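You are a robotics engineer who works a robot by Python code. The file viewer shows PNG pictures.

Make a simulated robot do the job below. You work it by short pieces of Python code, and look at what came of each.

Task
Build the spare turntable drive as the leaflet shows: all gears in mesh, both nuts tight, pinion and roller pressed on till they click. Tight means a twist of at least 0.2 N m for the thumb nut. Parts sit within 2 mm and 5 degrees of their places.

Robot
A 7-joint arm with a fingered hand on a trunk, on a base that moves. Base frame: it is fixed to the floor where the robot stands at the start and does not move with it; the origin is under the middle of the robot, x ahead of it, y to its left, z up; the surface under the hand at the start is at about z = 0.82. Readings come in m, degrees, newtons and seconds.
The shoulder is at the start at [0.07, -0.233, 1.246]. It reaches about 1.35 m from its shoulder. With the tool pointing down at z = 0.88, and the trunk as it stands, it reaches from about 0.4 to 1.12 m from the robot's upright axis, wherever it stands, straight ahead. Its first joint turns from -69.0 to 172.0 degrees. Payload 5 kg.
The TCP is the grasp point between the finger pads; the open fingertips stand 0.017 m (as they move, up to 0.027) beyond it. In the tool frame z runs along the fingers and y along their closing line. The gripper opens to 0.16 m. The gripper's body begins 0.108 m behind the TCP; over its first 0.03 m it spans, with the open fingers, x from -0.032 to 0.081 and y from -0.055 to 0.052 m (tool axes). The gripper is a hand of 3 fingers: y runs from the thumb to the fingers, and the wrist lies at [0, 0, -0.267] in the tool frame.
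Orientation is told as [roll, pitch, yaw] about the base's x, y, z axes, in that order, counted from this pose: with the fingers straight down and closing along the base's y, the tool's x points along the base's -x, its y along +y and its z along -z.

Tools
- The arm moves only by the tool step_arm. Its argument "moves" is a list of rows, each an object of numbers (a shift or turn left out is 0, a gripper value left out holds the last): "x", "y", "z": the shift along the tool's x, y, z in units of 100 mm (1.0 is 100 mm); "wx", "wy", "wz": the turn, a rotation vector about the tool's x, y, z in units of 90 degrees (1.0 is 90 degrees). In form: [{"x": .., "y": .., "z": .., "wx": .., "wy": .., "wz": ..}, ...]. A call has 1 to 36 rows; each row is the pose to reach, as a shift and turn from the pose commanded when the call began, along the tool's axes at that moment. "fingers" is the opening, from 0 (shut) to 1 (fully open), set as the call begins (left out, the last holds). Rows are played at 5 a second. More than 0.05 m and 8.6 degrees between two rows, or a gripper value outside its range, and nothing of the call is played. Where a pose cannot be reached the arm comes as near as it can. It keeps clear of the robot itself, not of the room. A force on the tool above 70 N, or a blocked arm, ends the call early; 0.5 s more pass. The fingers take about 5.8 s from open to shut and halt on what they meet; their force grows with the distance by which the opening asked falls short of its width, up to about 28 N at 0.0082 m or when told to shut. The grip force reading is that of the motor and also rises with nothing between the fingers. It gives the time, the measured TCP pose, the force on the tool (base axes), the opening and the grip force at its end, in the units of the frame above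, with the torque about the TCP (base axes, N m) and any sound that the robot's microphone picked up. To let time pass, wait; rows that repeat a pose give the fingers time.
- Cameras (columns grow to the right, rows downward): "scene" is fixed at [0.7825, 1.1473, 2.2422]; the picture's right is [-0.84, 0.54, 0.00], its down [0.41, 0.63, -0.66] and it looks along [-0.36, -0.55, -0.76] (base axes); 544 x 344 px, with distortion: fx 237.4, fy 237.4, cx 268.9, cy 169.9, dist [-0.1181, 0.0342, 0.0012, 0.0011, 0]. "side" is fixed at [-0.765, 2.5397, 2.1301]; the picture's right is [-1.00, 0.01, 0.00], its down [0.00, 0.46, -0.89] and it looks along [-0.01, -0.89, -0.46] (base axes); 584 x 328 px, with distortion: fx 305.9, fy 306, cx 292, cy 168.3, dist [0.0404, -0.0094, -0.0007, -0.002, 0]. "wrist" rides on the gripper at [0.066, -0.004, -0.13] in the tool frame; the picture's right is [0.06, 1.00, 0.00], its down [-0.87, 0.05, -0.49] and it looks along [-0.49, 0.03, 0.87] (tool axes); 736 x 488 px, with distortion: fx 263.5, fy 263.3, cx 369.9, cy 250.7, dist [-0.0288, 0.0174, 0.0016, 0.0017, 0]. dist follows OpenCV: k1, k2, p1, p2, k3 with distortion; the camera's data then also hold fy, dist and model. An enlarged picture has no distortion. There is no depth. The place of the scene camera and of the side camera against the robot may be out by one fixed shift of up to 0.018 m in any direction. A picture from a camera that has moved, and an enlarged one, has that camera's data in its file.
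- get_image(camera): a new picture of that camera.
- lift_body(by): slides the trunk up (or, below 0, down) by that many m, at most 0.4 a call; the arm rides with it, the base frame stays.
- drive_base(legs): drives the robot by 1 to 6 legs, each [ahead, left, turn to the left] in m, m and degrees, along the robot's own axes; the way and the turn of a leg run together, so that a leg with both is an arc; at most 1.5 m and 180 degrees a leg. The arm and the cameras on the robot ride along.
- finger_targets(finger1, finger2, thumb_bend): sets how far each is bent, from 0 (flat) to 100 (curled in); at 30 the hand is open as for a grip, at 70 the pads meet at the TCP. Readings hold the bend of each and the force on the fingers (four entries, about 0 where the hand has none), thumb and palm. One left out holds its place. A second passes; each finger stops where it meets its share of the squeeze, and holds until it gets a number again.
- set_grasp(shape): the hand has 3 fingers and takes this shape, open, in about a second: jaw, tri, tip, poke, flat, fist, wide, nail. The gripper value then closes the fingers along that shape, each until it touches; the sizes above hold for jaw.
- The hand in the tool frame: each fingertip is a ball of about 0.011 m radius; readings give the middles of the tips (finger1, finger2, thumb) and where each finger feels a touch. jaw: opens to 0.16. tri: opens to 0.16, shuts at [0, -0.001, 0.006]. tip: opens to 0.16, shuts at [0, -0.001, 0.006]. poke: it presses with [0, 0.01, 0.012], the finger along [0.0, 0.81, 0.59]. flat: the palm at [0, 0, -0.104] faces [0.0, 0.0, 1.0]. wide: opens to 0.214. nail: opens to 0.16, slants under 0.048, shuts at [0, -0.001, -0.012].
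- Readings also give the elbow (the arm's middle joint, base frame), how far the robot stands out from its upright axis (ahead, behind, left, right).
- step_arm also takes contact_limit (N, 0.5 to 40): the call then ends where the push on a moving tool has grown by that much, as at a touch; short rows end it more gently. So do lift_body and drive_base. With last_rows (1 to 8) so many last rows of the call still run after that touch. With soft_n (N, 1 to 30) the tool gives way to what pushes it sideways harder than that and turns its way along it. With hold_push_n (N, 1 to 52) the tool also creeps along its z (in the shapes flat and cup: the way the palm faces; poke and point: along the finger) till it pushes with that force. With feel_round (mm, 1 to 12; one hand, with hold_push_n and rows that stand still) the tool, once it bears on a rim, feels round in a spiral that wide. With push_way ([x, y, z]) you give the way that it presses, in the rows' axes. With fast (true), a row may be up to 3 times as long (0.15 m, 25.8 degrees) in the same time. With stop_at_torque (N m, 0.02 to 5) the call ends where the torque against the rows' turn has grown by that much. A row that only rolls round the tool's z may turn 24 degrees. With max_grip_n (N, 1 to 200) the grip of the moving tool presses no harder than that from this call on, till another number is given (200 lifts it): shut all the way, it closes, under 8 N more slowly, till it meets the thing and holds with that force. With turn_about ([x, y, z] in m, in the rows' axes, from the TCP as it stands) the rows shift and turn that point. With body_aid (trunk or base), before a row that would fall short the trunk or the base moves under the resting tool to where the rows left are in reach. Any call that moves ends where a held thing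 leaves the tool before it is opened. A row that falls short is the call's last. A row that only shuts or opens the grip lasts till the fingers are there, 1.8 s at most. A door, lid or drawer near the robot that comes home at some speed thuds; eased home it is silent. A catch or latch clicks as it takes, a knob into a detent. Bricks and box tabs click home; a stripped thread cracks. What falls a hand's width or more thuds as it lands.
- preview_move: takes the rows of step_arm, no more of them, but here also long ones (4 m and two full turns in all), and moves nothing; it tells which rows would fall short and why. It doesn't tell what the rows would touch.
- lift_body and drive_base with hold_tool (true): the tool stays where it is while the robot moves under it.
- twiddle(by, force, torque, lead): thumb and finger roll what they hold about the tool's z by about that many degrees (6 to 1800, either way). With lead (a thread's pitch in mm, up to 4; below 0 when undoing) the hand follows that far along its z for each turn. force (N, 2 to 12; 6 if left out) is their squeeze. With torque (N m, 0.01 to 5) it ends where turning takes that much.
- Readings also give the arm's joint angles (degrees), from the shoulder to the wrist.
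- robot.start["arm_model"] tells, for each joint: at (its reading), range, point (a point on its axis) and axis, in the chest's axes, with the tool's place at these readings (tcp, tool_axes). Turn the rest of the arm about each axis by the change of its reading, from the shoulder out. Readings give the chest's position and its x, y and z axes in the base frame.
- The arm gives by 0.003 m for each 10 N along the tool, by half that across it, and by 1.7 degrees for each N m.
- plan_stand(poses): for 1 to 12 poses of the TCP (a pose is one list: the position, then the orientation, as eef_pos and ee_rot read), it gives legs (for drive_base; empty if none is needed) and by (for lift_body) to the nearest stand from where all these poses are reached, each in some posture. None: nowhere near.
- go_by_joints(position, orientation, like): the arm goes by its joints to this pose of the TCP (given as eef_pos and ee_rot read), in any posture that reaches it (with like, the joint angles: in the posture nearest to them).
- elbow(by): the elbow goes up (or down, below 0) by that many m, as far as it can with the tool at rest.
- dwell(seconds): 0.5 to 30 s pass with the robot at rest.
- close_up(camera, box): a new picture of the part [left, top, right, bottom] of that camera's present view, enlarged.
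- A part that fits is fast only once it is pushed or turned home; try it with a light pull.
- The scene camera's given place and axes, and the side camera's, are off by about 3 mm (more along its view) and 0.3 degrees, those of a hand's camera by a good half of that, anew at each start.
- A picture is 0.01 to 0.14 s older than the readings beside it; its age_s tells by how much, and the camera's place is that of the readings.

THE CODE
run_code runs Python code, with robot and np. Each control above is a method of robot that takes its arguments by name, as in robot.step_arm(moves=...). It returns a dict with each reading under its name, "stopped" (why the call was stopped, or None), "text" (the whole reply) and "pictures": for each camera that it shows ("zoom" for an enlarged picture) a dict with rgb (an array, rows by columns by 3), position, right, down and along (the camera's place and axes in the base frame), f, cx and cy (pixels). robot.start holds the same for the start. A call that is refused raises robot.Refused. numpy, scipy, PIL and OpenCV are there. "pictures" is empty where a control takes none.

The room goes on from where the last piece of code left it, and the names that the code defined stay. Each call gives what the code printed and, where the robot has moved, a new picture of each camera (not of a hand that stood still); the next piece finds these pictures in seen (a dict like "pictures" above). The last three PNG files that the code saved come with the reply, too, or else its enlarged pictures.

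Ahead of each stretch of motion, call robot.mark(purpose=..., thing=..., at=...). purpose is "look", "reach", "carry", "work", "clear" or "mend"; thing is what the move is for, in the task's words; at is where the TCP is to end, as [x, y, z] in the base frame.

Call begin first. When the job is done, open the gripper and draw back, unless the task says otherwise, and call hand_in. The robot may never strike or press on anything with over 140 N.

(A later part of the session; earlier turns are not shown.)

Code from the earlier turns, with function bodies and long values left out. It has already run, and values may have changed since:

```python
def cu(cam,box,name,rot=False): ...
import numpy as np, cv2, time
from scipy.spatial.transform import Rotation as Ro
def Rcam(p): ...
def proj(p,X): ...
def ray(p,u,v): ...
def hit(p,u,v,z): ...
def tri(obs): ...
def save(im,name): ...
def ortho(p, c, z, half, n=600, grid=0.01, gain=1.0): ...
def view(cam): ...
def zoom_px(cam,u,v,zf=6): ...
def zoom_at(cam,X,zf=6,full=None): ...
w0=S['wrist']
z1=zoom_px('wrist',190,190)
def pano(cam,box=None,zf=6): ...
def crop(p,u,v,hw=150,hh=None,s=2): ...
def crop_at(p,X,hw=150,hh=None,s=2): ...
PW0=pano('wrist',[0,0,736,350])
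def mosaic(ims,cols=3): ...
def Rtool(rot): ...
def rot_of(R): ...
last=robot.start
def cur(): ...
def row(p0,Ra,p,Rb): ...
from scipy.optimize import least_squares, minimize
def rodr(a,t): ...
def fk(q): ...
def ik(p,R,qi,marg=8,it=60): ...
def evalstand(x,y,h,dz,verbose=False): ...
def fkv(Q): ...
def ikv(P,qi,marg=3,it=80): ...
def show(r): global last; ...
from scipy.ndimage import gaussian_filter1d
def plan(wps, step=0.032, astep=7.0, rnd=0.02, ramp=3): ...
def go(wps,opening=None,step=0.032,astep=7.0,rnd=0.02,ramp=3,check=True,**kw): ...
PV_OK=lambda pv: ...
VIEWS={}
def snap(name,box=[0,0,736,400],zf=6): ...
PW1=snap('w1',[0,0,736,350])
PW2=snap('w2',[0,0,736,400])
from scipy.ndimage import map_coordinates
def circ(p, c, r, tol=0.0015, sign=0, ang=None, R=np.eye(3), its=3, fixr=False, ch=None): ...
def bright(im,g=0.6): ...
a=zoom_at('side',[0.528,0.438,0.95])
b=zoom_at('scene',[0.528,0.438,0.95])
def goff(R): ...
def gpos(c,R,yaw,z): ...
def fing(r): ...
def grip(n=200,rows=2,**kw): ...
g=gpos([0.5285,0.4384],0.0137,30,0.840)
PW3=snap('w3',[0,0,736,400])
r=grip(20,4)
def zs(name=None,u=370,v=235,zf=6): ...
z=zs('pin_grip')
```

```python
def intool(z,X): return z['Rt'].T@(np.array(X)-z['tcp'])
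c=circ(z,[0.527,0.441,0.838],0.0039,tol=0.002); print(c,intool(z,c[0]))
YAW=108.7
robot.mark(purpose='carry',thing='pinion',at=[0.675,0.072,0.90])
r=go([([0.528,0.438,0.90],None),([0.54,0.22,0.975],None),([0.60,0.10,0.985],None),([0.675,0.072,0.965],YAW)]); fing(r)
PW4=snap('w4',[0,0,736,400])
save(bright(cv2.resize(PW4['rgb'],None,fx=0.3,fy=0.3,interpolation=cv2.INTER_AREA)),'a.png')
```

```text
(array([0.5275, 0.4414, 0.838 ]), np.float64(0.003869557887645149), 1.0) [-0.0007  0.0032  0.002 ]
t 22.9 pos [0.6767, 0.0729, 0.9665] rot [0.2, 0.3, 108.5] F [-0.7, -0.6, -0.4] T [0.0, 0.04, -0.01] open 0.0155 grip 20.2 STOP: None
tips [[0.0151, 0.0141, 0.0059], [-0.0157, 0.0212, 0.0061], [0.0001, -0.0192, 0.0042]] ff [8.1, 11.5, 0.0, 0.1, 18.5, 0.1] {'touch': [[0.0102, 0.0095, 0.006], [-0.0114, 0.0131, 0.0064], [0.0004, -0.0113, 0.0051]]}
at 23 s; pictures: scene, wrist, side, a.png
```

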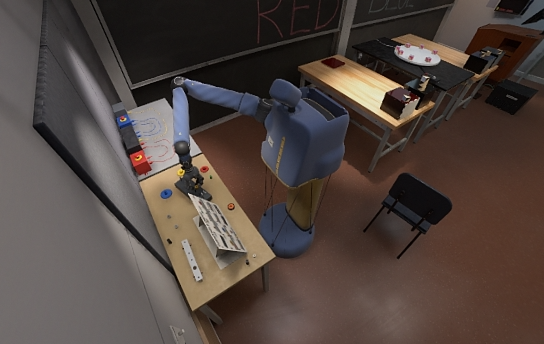

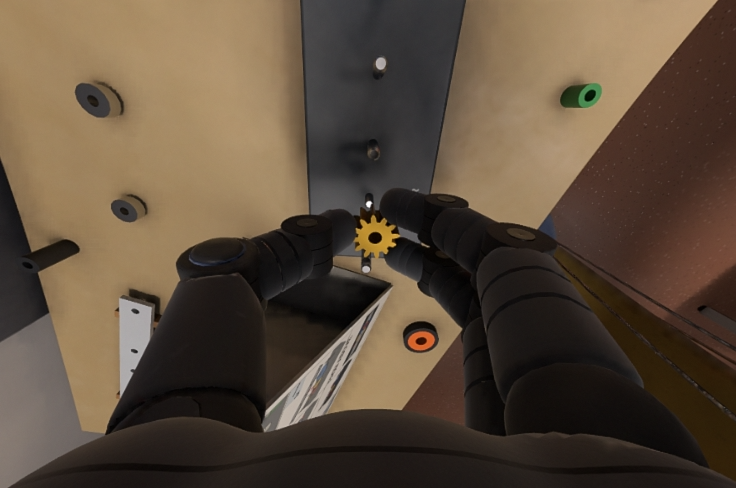

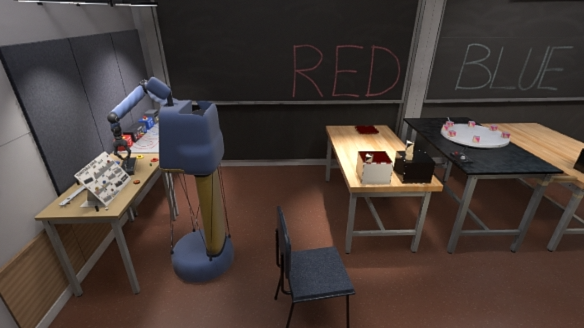

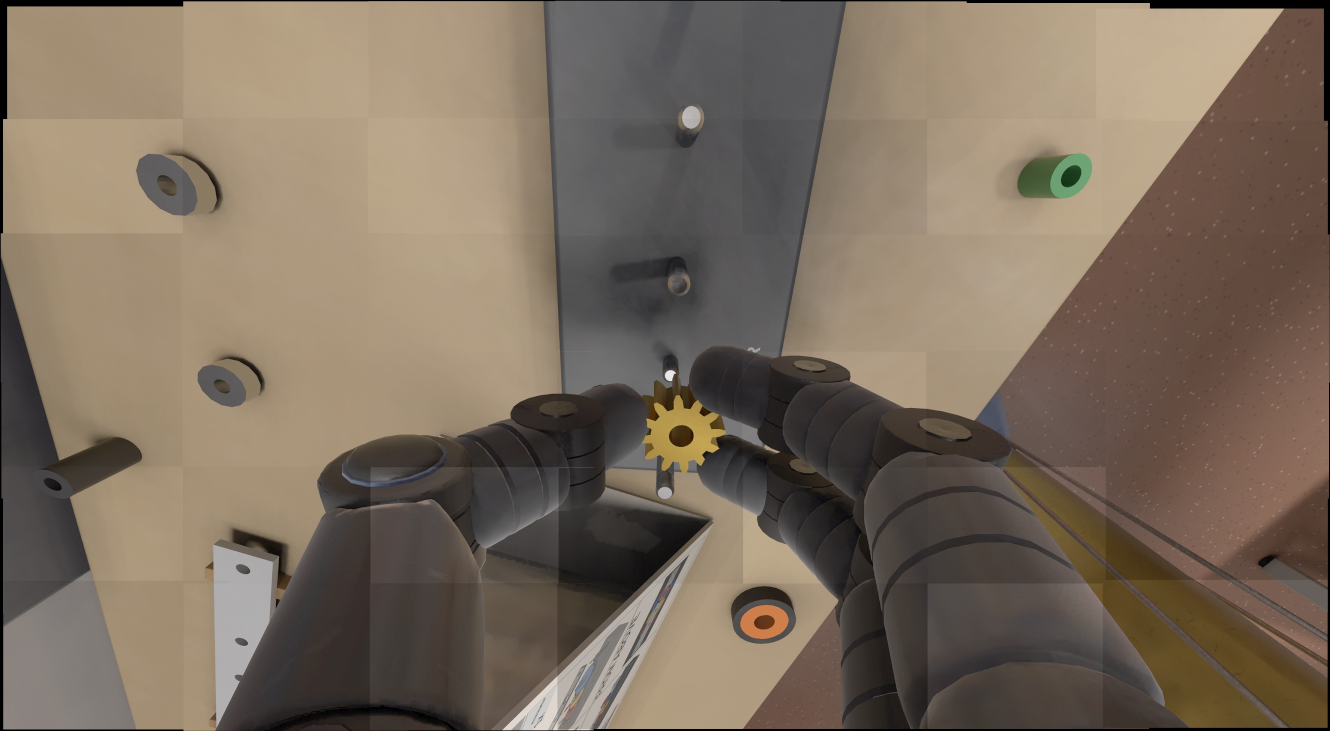

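```python
s=1/0.3
PTS={}
for k,o in {'postA':[(z1,549,215),(PW4,665*s,493*s)],'motor':[(z1,493,211),(PW4,670*s,375*s)],'s1':[(z1,260,293),(PW4,679*s,283*s)],'s2':[(z1,87,342),(PW4,691*s,117*s)],'green':[(w0,97,65),(PW4,1071*s,176*s)],'roller':[(w0,335,74),(PW4,764*s,622*s)]}.items():
    X,e=tri(o); PTS[k]=X; print(k,X,e)
ims=[bright(ortho(P,PTS[k],PTS[k][2],0.008 if k not in('green',) else 0.012,240,0)) for P in (PW0,PW1,PW4) for k in ('postA','motor','s1','s2','green')]
save(mosaic(ims,5),'a.png')
save(bright(crop_at(PW4,PTS['motor'],300,450,1)['rgb']),'b.png')
```

```text
postA [0.6599 0.1167 0.9296] [np.float64(0.96), np.float64(0.96)]
motor [0.6722 0.0804 0.8897] [np.float64(1.07), np.float64(1.07)]
s1 [0.6863 0.0379 0.9205] [np.float64(0.9), np.float64(0.9)]
s2 [ 0.7014 -0.0078  0.921 ] [np.float64(0.91), np.float64(0.91)]
green [ 0.5295 -0.064   0.842 ] [np.float64(0.74), np.float64(0.74)]
roller [0.5187 0.2596 0.8333] [np.float64(1.19), np.float64(1.19)]
at 23 s; pictures: a.png, b.png
```

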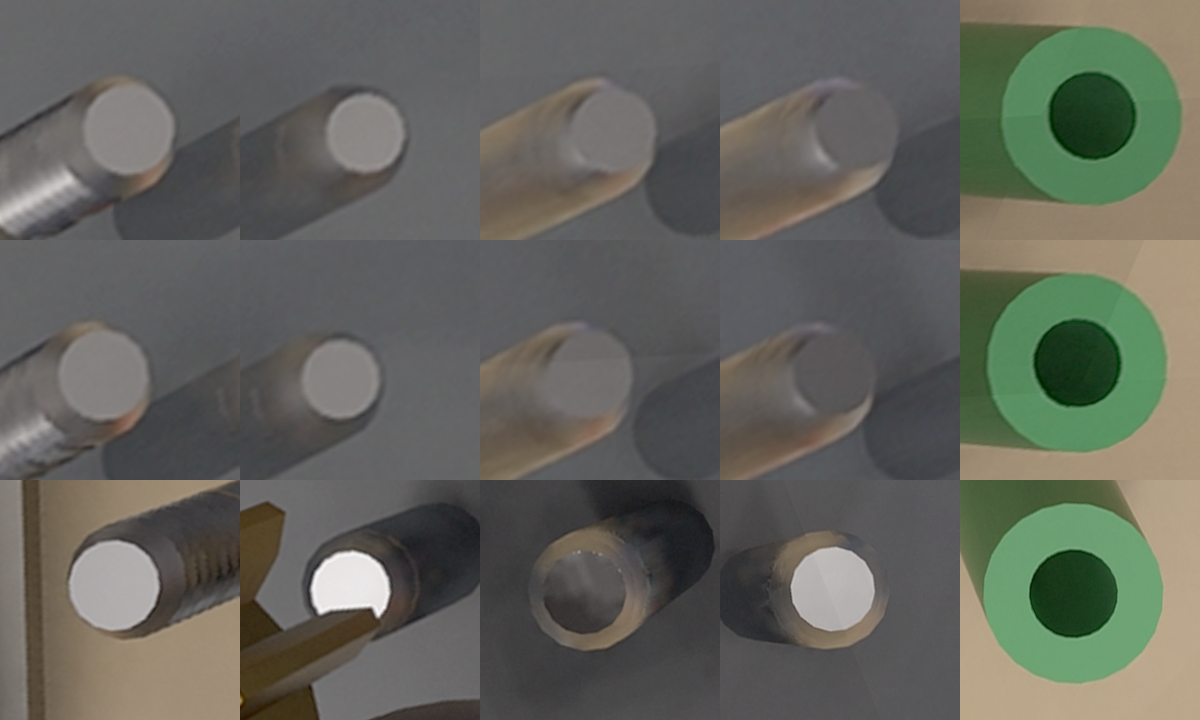

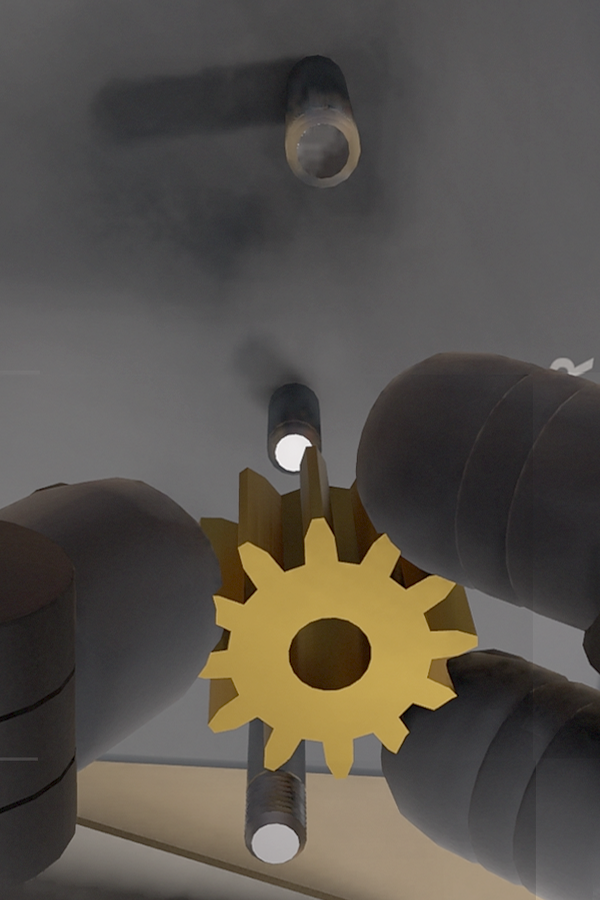

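```python
for k,P in VIEWS.items(): print(k,intool(P,P['position']),Ro.from_matrix(P['Rt'].T@Rcam(P)).as_rotvec(degrees=True))
OBS=[]  # (view, point name, u, v)
def addc(view,name,r,guess=None,**kw):
    P=VIEWS[view]; c,rr,q=circ(P,PTS[name] if guess is None else guess,r,**kw)
    print(view,name,c,round(rr*2000,2),round(q,2))
    if q>0.6:
        global OBS
        OBS=[o for o in OBS if o[:2]!=(view,name)]; OBS.append((view,name,*proj(P,c)))
    return c
PTS['pinion']=np.array([0.5285,0.4384,0.838])
def og(k,i,j,half=0.008,n=240): return PTS[k]+np.array([-(j%n-n/2),-(i%n-n/2),0])*2*half/n
for v,l in {'w0':[(127,128),(364,133),(612,130),(856,127),(1092,115)],'w1':[(102,376),(340,377),(587,373),(830,371),(1077,362)],'w4':[(114,585),(350,591),(584,592),(833,589),(1073,593)]}.items():
    for k,rr,(i,j) in zip(('postA','motor','s1','s2','green'),(.003,.0027,.0028,.0028,.0044),l):
        addc(v,k,rr,og(k,i,j,0.012 if k=='green' else 0.008),tol=0.0005)
for v in ('w0','w1','w2','w3'): addc(v,'pinion',0.0039,tol=0.0028)
for v in ('w0','w1','w2','w4'): addc(v,'roller',0.019,tol=0.003,ch=[-1,0,1])
# leaflet plane rectification for feature matches
Lo=np.array([0.5948,0.1937,0.826]); Lu=np.array([0.5849,0.6085,0.826])-Lo; Lv=np.array([0.745,0.1917,1.08])-Lo
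def leafrect(P,n=(1600,1130)):
    a,b=np.meshgrid(np.linspace(1,0,n[0]),np.linspace(1,0,n[1])); X=Lo+a.reshape(-1,1)*Lu+b.reshape(-1,1)*Lv
    uv=proj(P,X).astype(np.float32).reshape(n[1],n[0],2); uv[((X-P['position'])@P['along']).reshape(n[1],n[0])<0.02]=-10
    return cv2.remap(P['rgb'],uv[...,0],uv[...,1],cv2.INTER_CUBIC),uv
LR={v:leafrect(VIEWS[v]) for v in ('w0','w1','w2','w3')}
save(bright(cv2.resize(mosaic([LR[v][0] for v in LR],2),None,fx=0.4,fy=0.4,interpolation=cv2.INTER_AREA)),'a.png')
```

```text
w0 [ 0.066  -0.0057 -0.1306] [-23.5851 -22.3209  84.2912]
w1 [ 0.066  -0.004  -0.1318] [-23.563  -22.1521  84.2018]
w2 [ 0.0651 -0.005  -0.1302] [-23.4614 -22.2646  84.4233]
w3 [ 0.0653 -0.004  -0.1306] [-23.6153 -22.0748  84.3918]
pin_grip [ 0.0653 -0.004  -0.1307] [-23.5958 -22.0779  84.403 ]
w4 [ 0.0641 -0.0037 -0.1311] [-23.7729 -22.0952  84.2412]
w0 postA [0.6593 0.1161 0.9296] 5.97 0.98
w0 motor [0.6713 0.0801 0.8897] 5.19 0.99
w0 s1 [0.6855 0.037  0.9205] 5.72 0.52
w0 s2 [ 0.7007 -0.009   0.921 ] 5.57 0.6
w0 green [ 0.5299 -0.0652  0.842 ] 8.83 0.99
w1 postA [0.6589 0.1178 0.9296] 5.93 0.9
w1 motor [0.6708 0.0817 0.8897] 5.15 0.97
w1 s1 [0.6853 0.0388 0.9205] 6.06 0.52
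w1 s2 [ 0.7005 -0.0075  0.921 ] 5.62 0.56
w1 green [ 0.5292 -0.0637  0.842 ] 8.89 0.97
w4 postA [0.6609 0.1171 0.9296] 5.99 1.0
w4 motor [0.6728 0.0811 0.8897] 5.23 0.77
w4 s1 [0.6867 0.0389 0.9205] 5.53 0.97
w4 s2 [ 0.7021 -0.0073  0.921 ] 5.58 1.0
w4 green [ 0.5301 -0.0633  0.842 ] 8.88 1.0
w0 pinion [0.5288 0.4385 0.838 ] 7.73 1.0
w1 pinion [0.5282 0.4407 0.838 ] 7.77 1.0
w2 pinion [0.5285 0.4384 0.838 ] 7.74 1.0
w3 pinion [0.5281 0.4397 0.838 ] 7.75 1.0
w0 roller [0.5189 0.2583 0.8333] 37.83 1.0
w1 roller [0.5182 0.2603 0.8333] 37.9 0.99
w2 roller [0.5188 0.2586 0.8333] 37.71 0.65
w4 roller [0.5196 0.2602 0.8333] 37.97 0.97
at 23 s; pictures: a.png
```

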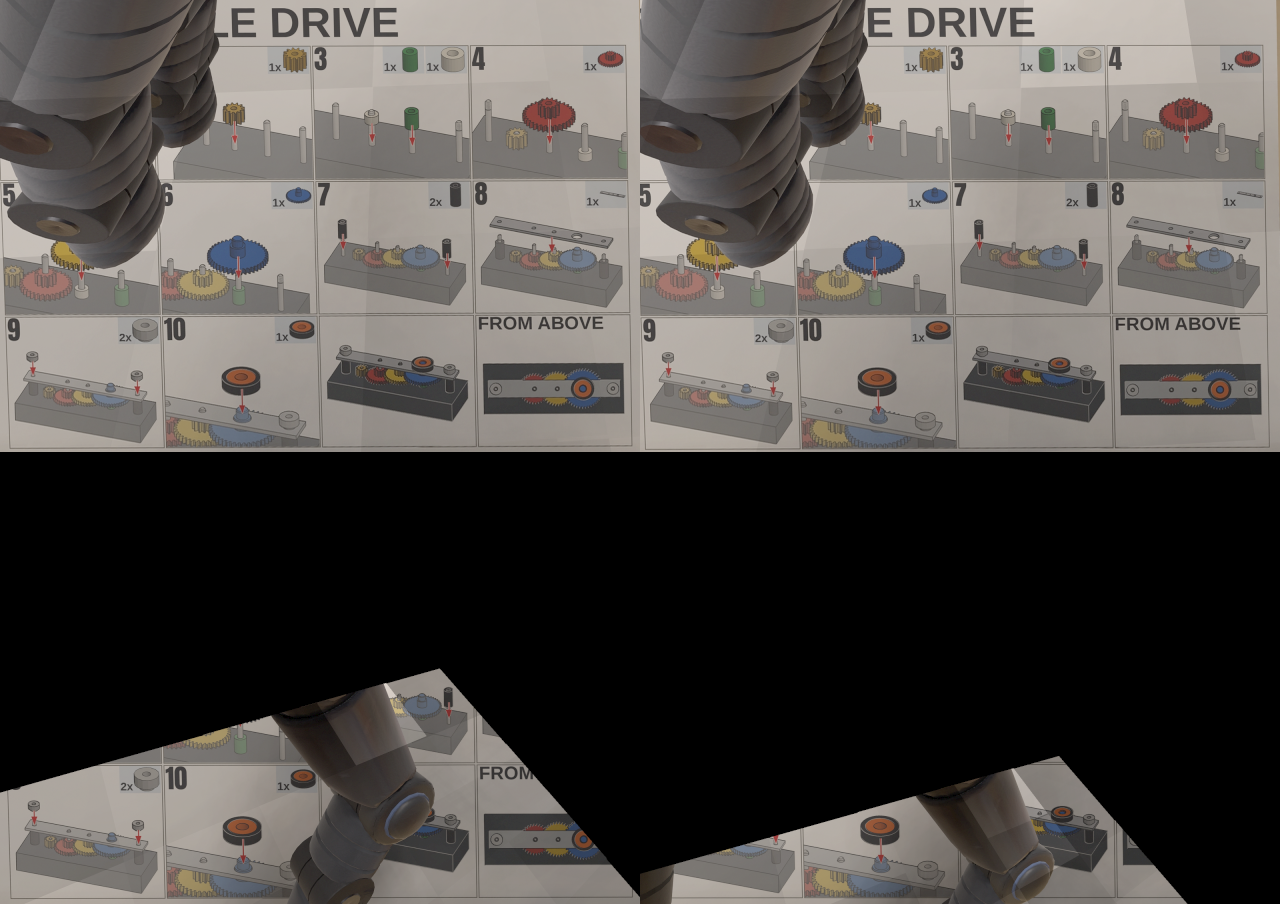

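```python
G={v:cv2.cvtColor(LR[v][0],cv2.COLOR_RGB2GRAY) for v in LR}
G={v:cv2.GaussianBlur(G[v],(0,0),1.0) for v in G}
cs=cv2.goodFeaturesToTrack(G['w1'],400,0.03,22,mask=(np.arange(1130)[:,None]>620).astype(np.uint8)*np.ones((1,1600),np.uint8)).reshape(-1,2).astype(int)
nf=0
for (x,y) in cs:
    if x<45 or x>1555 or y>1085: continue
    T=G['w1'][y-14:y+15,x-14:x+15]; o=[('w1',*LR['w1'][1][y,x])]
    for v in ('w0','w2','w3'):
        m=cv2.matchTemplate(G[v][y-40:y+41,x-40:x+41],T,cv2.TM_CCOEFF_NORMED); _,mx,_,(i,j)=cv2.minMaxLoc(m)
        if mx>0.95 and 0<i<52 and 0<j<52:
            di=0.5*(m[j,i-1]-m[j,i+1])/(m[j,i-1]-2*m[j,i]+m[j,i+1]); dj=0.5*(m[j-1,i]-m[j+1,i])/(m[j-1,i]-2*m[j,i]+m[j+1,i])
            o.append((v,*[map_coordinates(LR[v][1][...,k],[[y-26+j+dj],[x-26+i+di]],order=1)[0] for k in (0,1)]))
    if len(o)>=3:
        X,e=tri([(VIEWS[a],b,c) for a,b,c in o])
        if max(e)<2.5:
            PTS['f%d'%nf]=X; OBS+=[(a,'f%d'%nf,b,c) for a,b,c in o]; nf+=1
print(nf)
from scipy.sparse import lil_matrix
MOUNT=np.zeros(6); ADJ={}
def adjview(P,m,d=np.zeros(6)):
    R=Rcam(P); Q=dict(P); Rn=Ro.from_rotvec(d[3:],degrees=True).as_matrix()@R@Ro.from_rotvec(m[3:],degrees=True).as_matrix()
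    Q['position']=P['position']+R@m[:3]/1000+d[:3]/1000; Q['right'],Q['down'],Q['along']=Rn.T; return Q
def BA(verbose=True,sp=0.6,sr=0.1,extra=None):
    global MOUNT
    vs=sorted({o[0] for o in OBS}); ps=sorted({o[1] for o in OBS}); pi={p:i for i,p in enumerate(ps)}
    by={v:([pi[o[1]] for o in OBS if o[0]==v],np.array([o[2:] for o in OBS if o[0]==v],float)) for v in vs}
    X0=np.array([PTS[p] for p in ps])*1000
    def res(x):
        m=x[:6]; D=x[6:6+6*len(vs)].reshape(-1,6); X=x[6+6*len(vs):].reshape(-1,3); out=[m/np.array([1.8,1.8,3,.18,.18,.18]),(X-X0).ravel()/50]
        for v,d in zip(vs,D):
            out.append(d/(np.array([3,3,sp,sr,sr,.3]) if v=='w0' else np.array([sp,sp,sp,sr,sr,sr])))
            e=(proj(adjview(VIEWS[v],m,d),X[by[v][0]]/1000)-by[v][1]).ravel()/0.7
            out.append(np.sign(e)*np.sqrt(4*np.log1p(e*e/4)))
        if extra: out.append(extra(m,{p:X[pi[p]] for p in ps}))
        return np.concatenate(out)
    x0=np.r_[MOUNT,np.concatenate([ADJ.get(v,np.zeros(6)) for v in vs]),X0.ravel()]
    f=least_squares(res,x0,max_nfev=40); x=f.x; sd=np.sqrt(np.diag(np.linalg.inv(f.jac.T@f.jac)))
    MOUNT=x[:6]; print('cost',f.cost,len(f.fun)-len(x),'mount',MOUNT,sd[:6])
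    for v,d in zip(vs,x[6:6+6*len(vs)].reshape(-1,6)):
        ADJ[v]=d
        if verbose: print(v,d.round(2))
    for p,X,s in zip(ps,x[6+6*len(vs):].reshape(-1,3),sd[6+6*len(vs):].reshape(-1,3)):
        PTS[p]=X/1000
        if verbose and p[0]!='f': print(p,X.round(1),s.round(1))
t=time.time(); BA(); print(time.time()-t)
```

```text
105
cost 10.524331482516324 730 mount [ 0.8586  0.8459  0.9339  0.0842 -0.0509 -0.0467] [0.7856 1.2695 2.0992 0.0942 0.0853 0.1369]
w0 [-0.06  1.49  0.08  0.01  0.02 -0.02]
w1 [ 0.18 -0.55 -0.61  0.01 -0.02 -0.  ]
w2 [-0.34  0.83  0.32  0.05 -0.02  0.02]
w3 [ 0.06 -0.25  0.1  -0.1  -0.01  0.03]
w4 [ 0.09 -0.11  0.11 -0.03  0.   -0.03]
green [530.2 -62.6 842.9] [1.2 1.1 2.3]
motor [671.9  81.6 888.7] [0.8 0.7 2.3]
pinion [529.1 440.8 836.4] [0.9 0.8 2.3]
postA [660.  117.8 928.7] [0.7 0.7 2.3]
roller [519.2 260.2 832.7] [0.8 0.8 2.3]
s1 [685.9  39.3 920.8] [ 3.9  6.9 49.4]
s2 [701.2  -6.9 920.9] [ 1.   6.2 49.6]
2.3301198482513428
at 23 s; pictures: none, as the robot has not moved
```

```python
def AV(v): return adjview(VIEWS[v],MOUNT,ADJ.get(v,np.zeros(6)))
ADJ['pin_grip']=ADJ['w3']
A3=AV('pin_grip'); A4=AV('w4')
c3=circ(A3,[0.528,0.4425,PTS['pinion'][2]],0.0039,tol=0.002); dzc=A3['position'][2]-c3[0][2]; print(c3,dzc)
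c4=circ(A4,hit(A4,681/0.3,436/0.3,A4['position'][2]-dzc),0.0039,tol=0.002); print(c4)
print('offset',PTS['motor']-c4[0])
def ring(q,c,r,col=(0,255,255),R=np.eye(3),n=72):
    a=np.linspace(0,2*np.pi,n,endpoint=False); uv=proj(q,np.array(c)+r*np.c_[np.cos(a),np.sin(a),0*a]@R.T)
    for u,v in uv: cv2.circle(q['rgb'],(int(round(u*16)),int(round(v*16))),14,col,-1,cv2.LINE_AA,4)
ims=[]
for A,c in ((A3,c3[0]),(A4,c4[0])):
    q=crop_at(A,c-[0,0,0.006],220,220,1.4); q['rgb']=bright(q['rgb']); ring(q,c,0.0138); ring(q,c-[0,0,0.016],0.0138,(255,0,255)); ring(q,c,0.0039); ims.append(q['rgb'])
save(mosaic(ims,2),'a.png')
q=crop_at(A4,PTS['motor']-[0,0.02,0],150,260,2); q['rgb']=bright(q['rgb'],0.5)
for k,rr in (('motor',0.004),('s1',0.004)):
    ring(q,[*PTS[k][:2],0.870],rr,n=24)
q2=crop_at(AV('w1'),PTS['motor']-[0,0.02,0],300,260,2); q2['rgb']=bright(q2['rgb'],0.5)
for k,rr in (('motor',0.004),('s1',0.004),('postA',0.004)):
    ring(q2,[*PTS[k][:2],0.870],rr,n=16); ring(q2,PTS[k],0.0028,n=16)
save(np.hstack([q['rgb'],q2['rgb']]),'b.png')
```

```text
(array([0.5284, 0.4424, 0.8364]), np.float64(0.0039014904164756696), 1.0) 0.13352644666221203
(array([0.6714, 0.0746, 0.9641]), np.float64(0.0038594386127333664), 1.0)
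offset [ 0.0005  0.0071 -0.0754]
at 23 s; pictures: a.png, b.png
```

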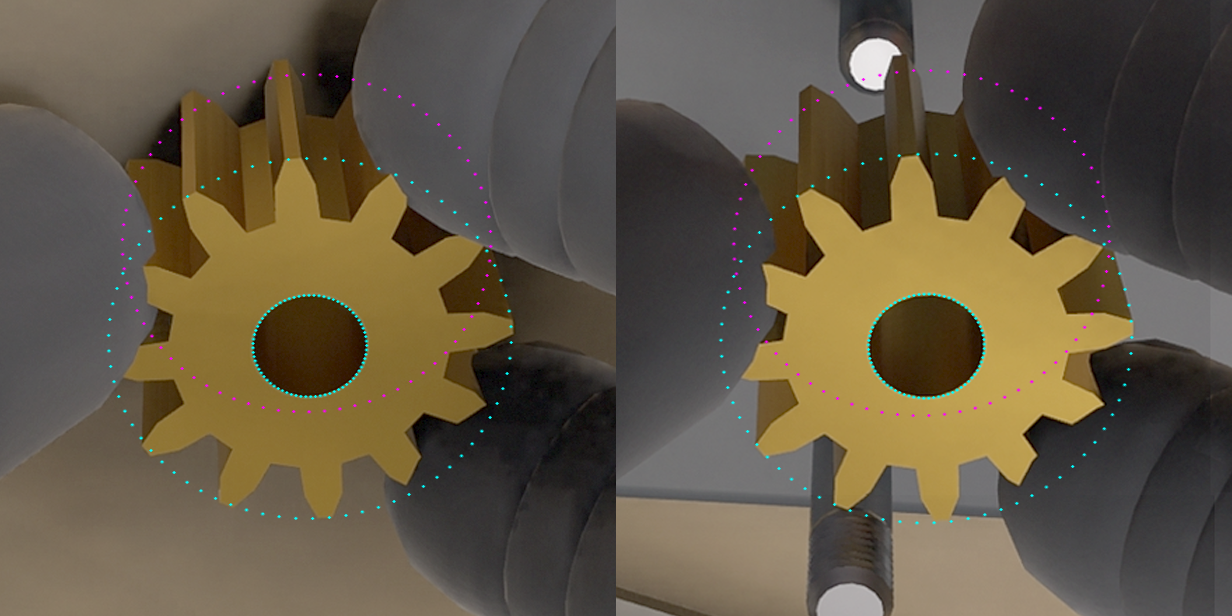

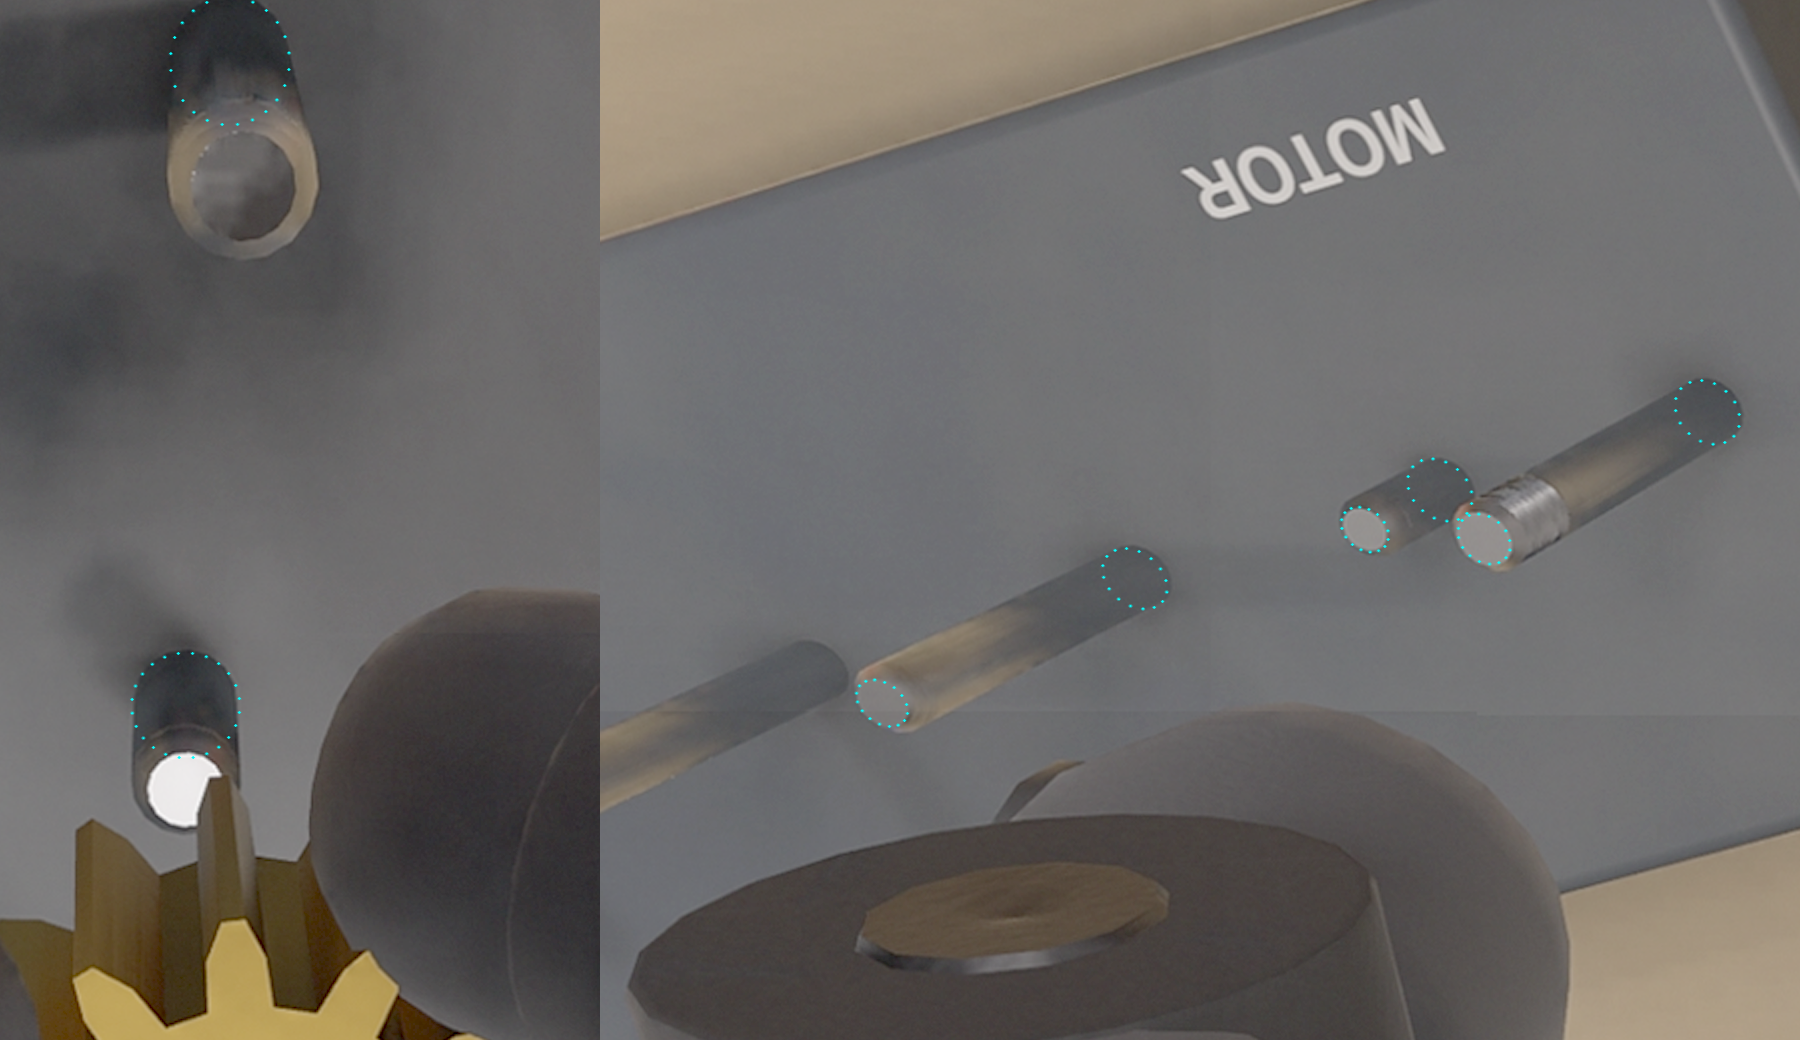

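```python
p,_=cur(); tgt=p+np.array([0.0005,0.0071,-0.053])
robot.mark(purpose='carry',thing='pinion',at=tgt.tolist())
r=go([(tgt,YAW)],step=0.018); fing(r)
PW5=snap('w5',[0,0,736,400])
save(bright(cv2.resize(PW5['rgb'],None,fx=0.3,fy=0.3,interpolation=cv2.INTER_AREA)),'a.png')
for k,rr in (('postA',.003),('s1',.0028),('s2',.0028),('green',.0044)): addc('w5',k,rr,tol=0.002,its=4)
addc('w5','roller',0.019,tol=0.003,ch=[-1,0,1])
save(bright(crop_at(PW5,PTS['motor'],300,500,1)['rgb']),'b.png')
```

```text
t 24.6 pos [0.6767, 0.0804, 0.9135] rot [0.1, -0.2, 109.0] F [0.2, -0.6, 0.5] T [-0.02, 0.05, 0.0] open 0.0155 grip 20.2 STOP: None
tips [[0.0151, 0.0141, 0.0059], [-0.0157, 0.0212, 0.0061], [0.0001, -0.0192, 0.0042]] ff [8.1, 11.5, 0.0, 0.0, 18.4, 0.0] {'touch': [[0.01, 0.0092, 0.0057], [-0.0107, 0.013, 0.006], [0.0003, -0.0109, 0.0052]]}
w5 postA [0.662  0.1162 0.9287] 5.99 0.94
w5 s1 [0.6874 0.0376 0.9208] 6.58 0.53
w5 s2 [ 0.7025 -0.0074  0.9209] 6.98 0.64
w5 green [ 0.5328 -0.0632  0.8429] 8.8 1.0
w5 roller [0.5216 0.2587 0.8327] 37.85 0.97
at 25 s; pictures: scene, wrist, side, a.png, b.png
```

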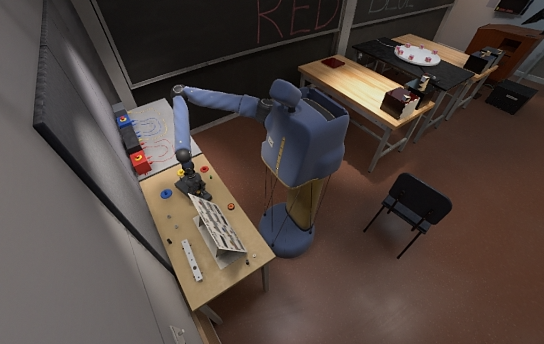

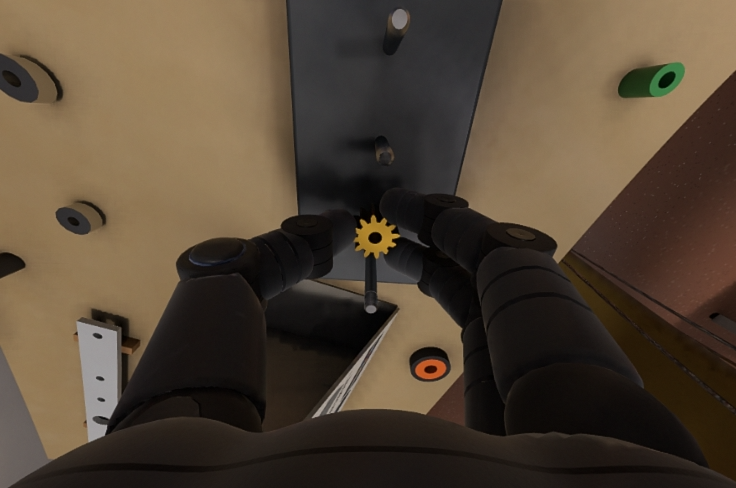

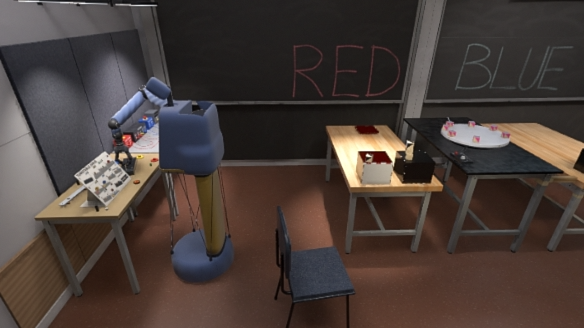

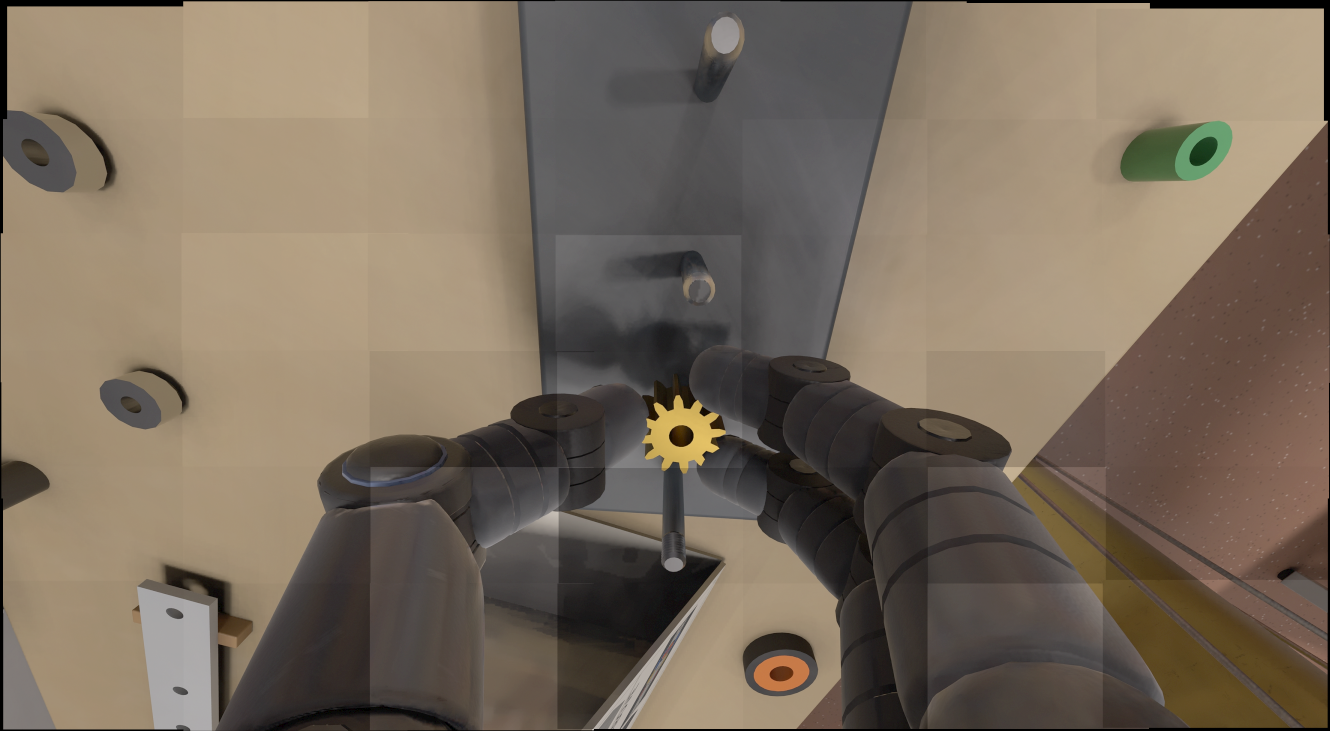

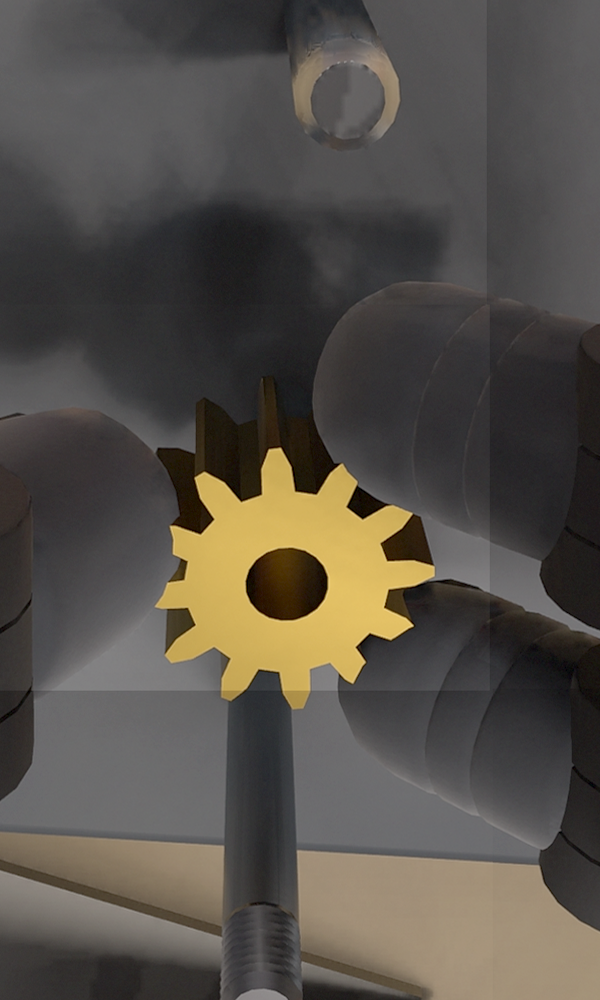

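```python
DBG=[]
def addc(view,name,r,px=None,guess=None,minq=0.6,**kw):
    global OBS
    P=AV(view); g=PTS[name] if guess is None else guess
    if px is not None: g=hit(P,px[0]/0.3+1.2,px[1]/0.3+1.2,PTS[name][2])
    c,rr,q=circ(P,g,r,**kw)
    print(view,name,c,round(rr*2000,2),round(q,2))
    im=bright(ortho(P,c,c[2],rr*1.7,150,0)); 
    for a in np.radians(np.arange(0,360,20)): cv2.circle(im,(int(round(74.5+74.5/1.7*np.cos(a))),int(round(74.5+74.5/1.7*np.sin(a)))),1,(0,255,255),-1)
    cv2.putText(im,view+' '+name,(2,12),0,0.4,(255,255,0)); DBG.append(im)
    OBS=[o for o in OBS if o[:2]!=(view,name)]
    if q>minq: OBS.append((view,name,*proj(P,c)))
    return c
def dbg(name='c.png'):
    save(mosaic(DBG,8),name); DBG.clear()
addc('w5','s1',.0028,px=(699,289),tol=0.0005,fixr=True,minq=0.4); addc('w5','s2',.0028,px=(725,35),tol=0.0005)
for v in ('w0','w1'):
    for k in ('s1','s2'): addc(v,k,.0028,tol=0.0005,fixr=True,minq=0.35)
A5=AV('w5')
for k,rr,a,b in (('nut1',.004,(167,185),(35,152)),('nut2',.004,(222,386),(131,404)),('h1',.0045,(243,569),(174,613)),('h2',.0045,(241,642),(180,691))):
    PTS[k],e=tri([(A4,a[0]/.3,a[1]/.3),(A5,b[0]/.3,b[1]/.3)]); print(k,PTS[k],e)
    addc('w4',k,rr,px=a,tol=0.001); addc('w5',k,rr,px=b,tol=0.001)
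BA(); dbg()
A5=AV('w5'); A3=AV('pin_grip'); ADJ['pin_grip']=ADJ['w3']; A3=AV('pin_grip'); dzc=A3['position'][2]-PTS['pinion'][2]
c5=circ(A5,hit(A5,681/0.3,436/0.3,A5['position'][2]-dzc),0.0039,tol=0.002); print(c5,'offset',PTS['motor']-c5[0])
```

```text
w5 s1 [0.6868 0.0386 0.9208] 5.6 0.93
w5 s2 [ 0.702  -0.0072  0.9209] 5.52 1.0
w0 s1 [0.6858 0.0394 0.9208] 5.6 0.57
w0 s2 [ 0.7011 -0.0068  0.9209] 5.6 0.57
w1 s1 [0.6859 0.0393 0.9208] 5.6 0.57
w1 s2 [ 0.7012 -0.0069  0.9209] 5.6 0.55
nut1 [0.9215 0.1003 0.8369] [np.float64(0.46), np.float64(0.46)]
w4 nut1 [0.9214 0.101  0.8369] 8.57 1.0
w5 nut1 [0.9215 0.1    0.8369] 8.56 1.0
nut2 [0.9047 0.2027 0.8342] [np.float64(0.68), np.float64(0.68)]
w4 nut2 [0.9044 0.2034 0.8342] 8.66 1.0
w5 nut2 [0.9052 0.2025 0.8342] 8.66 1.0
h1 [0.8947 0.3457 0.8381] [np.float64(0.86), np.float64(0.86)]
w4 h1 [0.8942 0.3464 0.8381] 9.41 0.97
w5 h1 [0.8951 0.3454 0.8381] 9.43 0.97
h2 [0.8991 0.4311 0.837 ] [np.float64(0.68), np.float64(0.68)]
w4 h2 [0.8983 0.4309 0.837 ] 9.41 0.91
w5 h2 [0.8995 0.4302 0.837 ] 9.41 0.93
cost 12.565186649039417 764 mount [ 0.6851  0.9661  1.3242  0.0614 -0.0071 -0.0185] [0.7024 1.2326 2.061  0.0872 0.0781 0.1298]
w0 [-0.09  1.41  0.08  0.01  0.03 -0.02]
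w1 [ 0.16 -0.65 -0.63  0.01 -0.01 -0.01]
w2 [-0.36  0.87  0.24  0.05 -0.03  0.01]
w3 [ 0.07 -0.16  0.   -0.09 -0.01  0.02]
w4 [ 0.34 -0.42 -0.3  -0.02 -0.06 -0.04]
w5 [-0.22  0.31  0.62 -0.01  0.08  0.02]
green [530.6 -62.4 842.2] [1.1 1.1 2.3]
h1 [893.8 345.2 838.5] [1.8 3.  2.9]
h2 [897.3 428.1 838.2] [1.9 3.9 3. ]
motor [672.3  81.7 888.1] [0.7 0.6 2.3]
nut1 [923.4 101.7 834.2] [2.1 1.  2.9]
nut2 [904.3 203.  834.2] [1.9 1.7 2.9]
pinion [529.5 441.  835.9] [0.8 0.8 2.3]
postA [660.3 117.8 928.1] [0.6 0.6 2.2]
roller [519.5 260.3 832.1] [0.7 0.7 2.3]
s1 [686.2  39.3 920.1] [0.7 0.7 2.3]
s2 [701.5  -6.8 920.3] [0.8 0.8 2.3]
(array([0.6723, 0.0829, 0.9099]), np.float64(0.0038776994390206324), 1.0) offset [-0.0001 -0.0012 -0.0218]
at 25 s; pictures: c.png
```

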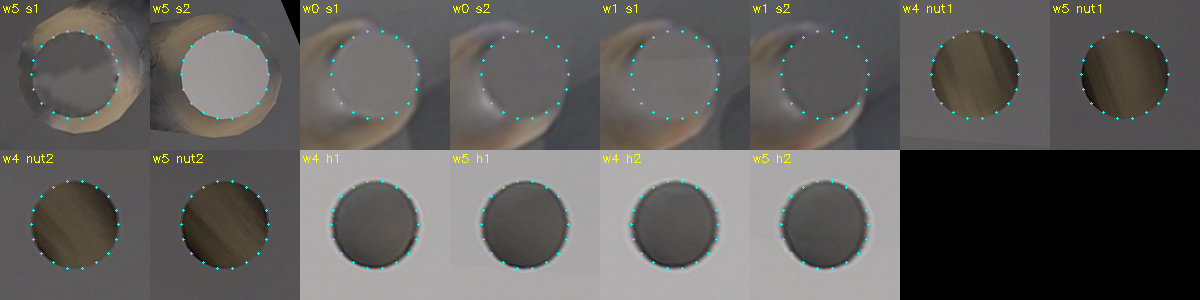

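```python
def rel(ds,dyaw=None,**kw):
    # ds: list of base-frame shifts (mm), cumulative from the commanded pose
    p,R=cur(); rows=[]
    for i,d in enumerate(ds):
        Rb=R if dyaw is None else Ro.from_euler('z',dyaw[i],degrees=True).as_matrix()@R
        rows.append(row(p,R,p+np.array(d,float)/1000,Rb))
    if 'opening' in kw: kw['fingers']=kw.pop('opening')/0.16
    r=show(robot.step_arm(moves=rows,**kw)); fing(r); return r
robot.mark(purpose='work',thing='pinion',at=[0.6767,0.0793,0.890])
r=rel([[-0.1,-1.1,-z] for z in np.arange(1,24.1,1.5)],contact_limit=5)
z=zs('pin_on',zf=3); save(bright(z['rgb']),'a.png')
```

```text
t 27.1 pos [0.6766, 0.0804, 0.9012] rot [0.2, -0.3, 109.0] F [-1.1, 2.7, -1.6] T [0.07, 0.05, 0.02] open 0.0156 grip 19.8 STOP: stopped in row 10: the force on the tool changed by as much as was asked; the commanded pose now lies on the row's line, as far along as the tool got
tips [[0.0151, 0.0141, 0.0059], [-0.0148, 0.0191, 0.0055], [0.0001, -0.0192, 0.0042]] ff [7.6, 13.4, 0.0, 0.0, 18.2, 0.1] {'touch': [[0.0101, 0.0076, 0.0063], [-0.0108, 0.0128, 0.0055], [-0.0002, -0.0111, 0.0053]], 'stopped in row 10': "the force on the tool changed by as much as was asked; the commanded pose now lies on the row's line, as far along as the tool got"}
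at 27 s; pictures: scene, wrist, side, a.png
```

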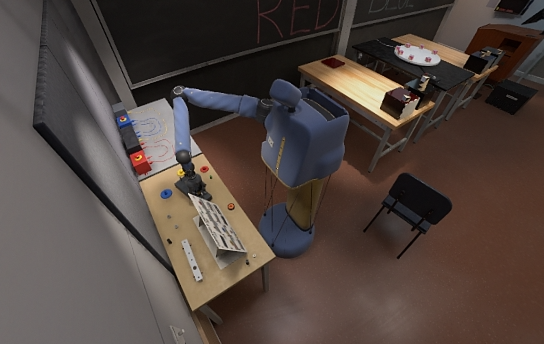

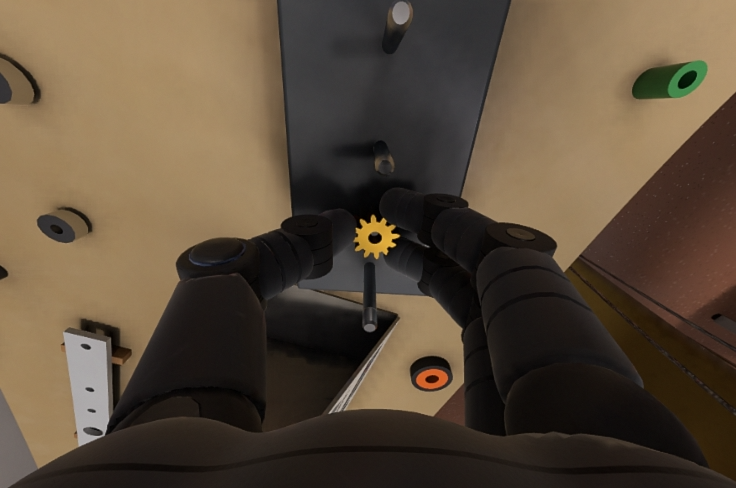

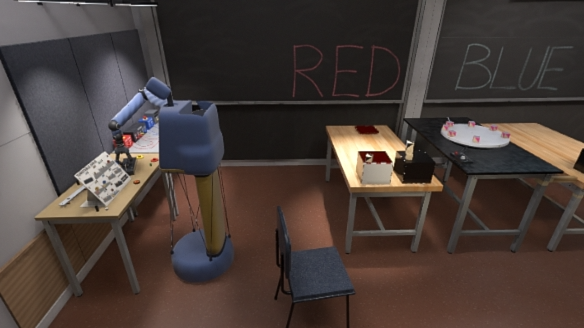

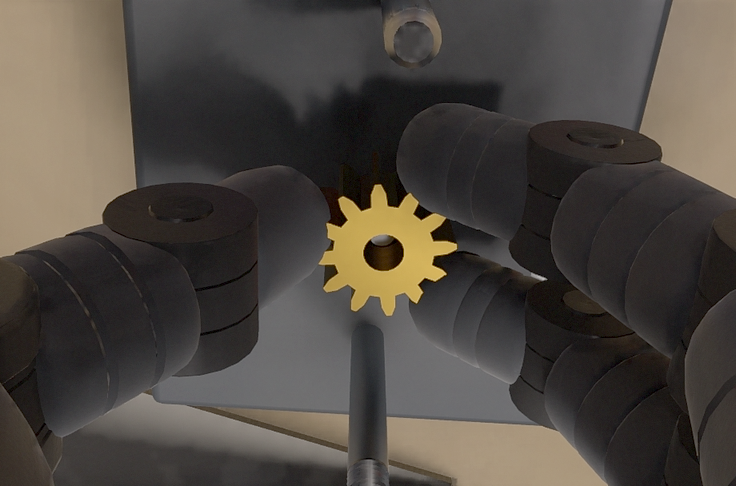

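```python
r=rel([[-0.2,0.5,-z] for z in np.arange(1.5,19.6,1.5)],contact_limit=25); print(r['text'])
z=zs('pin_on2',zf=3); save(bright(z['rgb']),'a.png')
```

```text
t 30.1 pos [0.6774, 0.0792, 0.8884] rot [0.1, -0.3, 109.2] F [-4.3, 0.3, 15.6] T [0.0, 0.15, 0.02] open 0.0169 grip 20.0 STOP: None
tips [[0.0151, 0.0141, 0.0059], [-0.0146, 0.02, 0.005], [0.0001, -0.0192, 0.0042]] ff [12.2, 16.5, 0.1, 0.1, 21.3, 0.0] {'touch': [[0.0107, 0.0087, 0.0066], [-0.011, 0.0134, 0.0043], [0.0003, -0.0102, 0.0037]], 'heard': 'snap'}
time: 30.1
eef_pos: [0.6774, 0.0792, 0.8884]
ee_rot: [0.1, -0.3, 109.2]
contact_force: [-4.3, 0.3, 15.6]
wrist_torque: [0.0, 0.15, 0.02]
opening: 0.0169
gripper_force: 20.0
shape: tip
bend: [68.0, 66.0, 66.0]
finger forces: [12.2, 16.5, 0.1, 0.1, 21.3, 0.0]
fingertips: [[0.0151, 0.0141, 0.0059], [-0.0146, 0.02, 0.005], [0.0001, -0.0192, 0.0042]]
touch: [[0.0107, 0.0087, 0.0066], [-0.011, 0.0134, 0.0043], [0.0003, -0.0102, 0.0037]]
joint angles: [102.6, 43.2, -123.4, 118.2, -63.9, -3.2, -37.9]
elbow: [0.5325, -0.27, 1.4401]
joints allow a turn about the tool's z of: [210.0, -130.0]
trunk travel left (down, up): [-0.757, 0.183]
robot x, y, heading: [0.0392, 0.3272, -0.3]
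stands out: [0.714, 0.28, 0.28, 0.696]
chest position: [0.0438, 0.3224, 1.3662]
chest axes: [[1.0, -0.0064, -0.0027], [0.0064, 1.0, 0.0038], [0.0027, -0.0038, 1.0]]
heard: snap
at 30 s; pictures: scene, wrist, side, a.png
```

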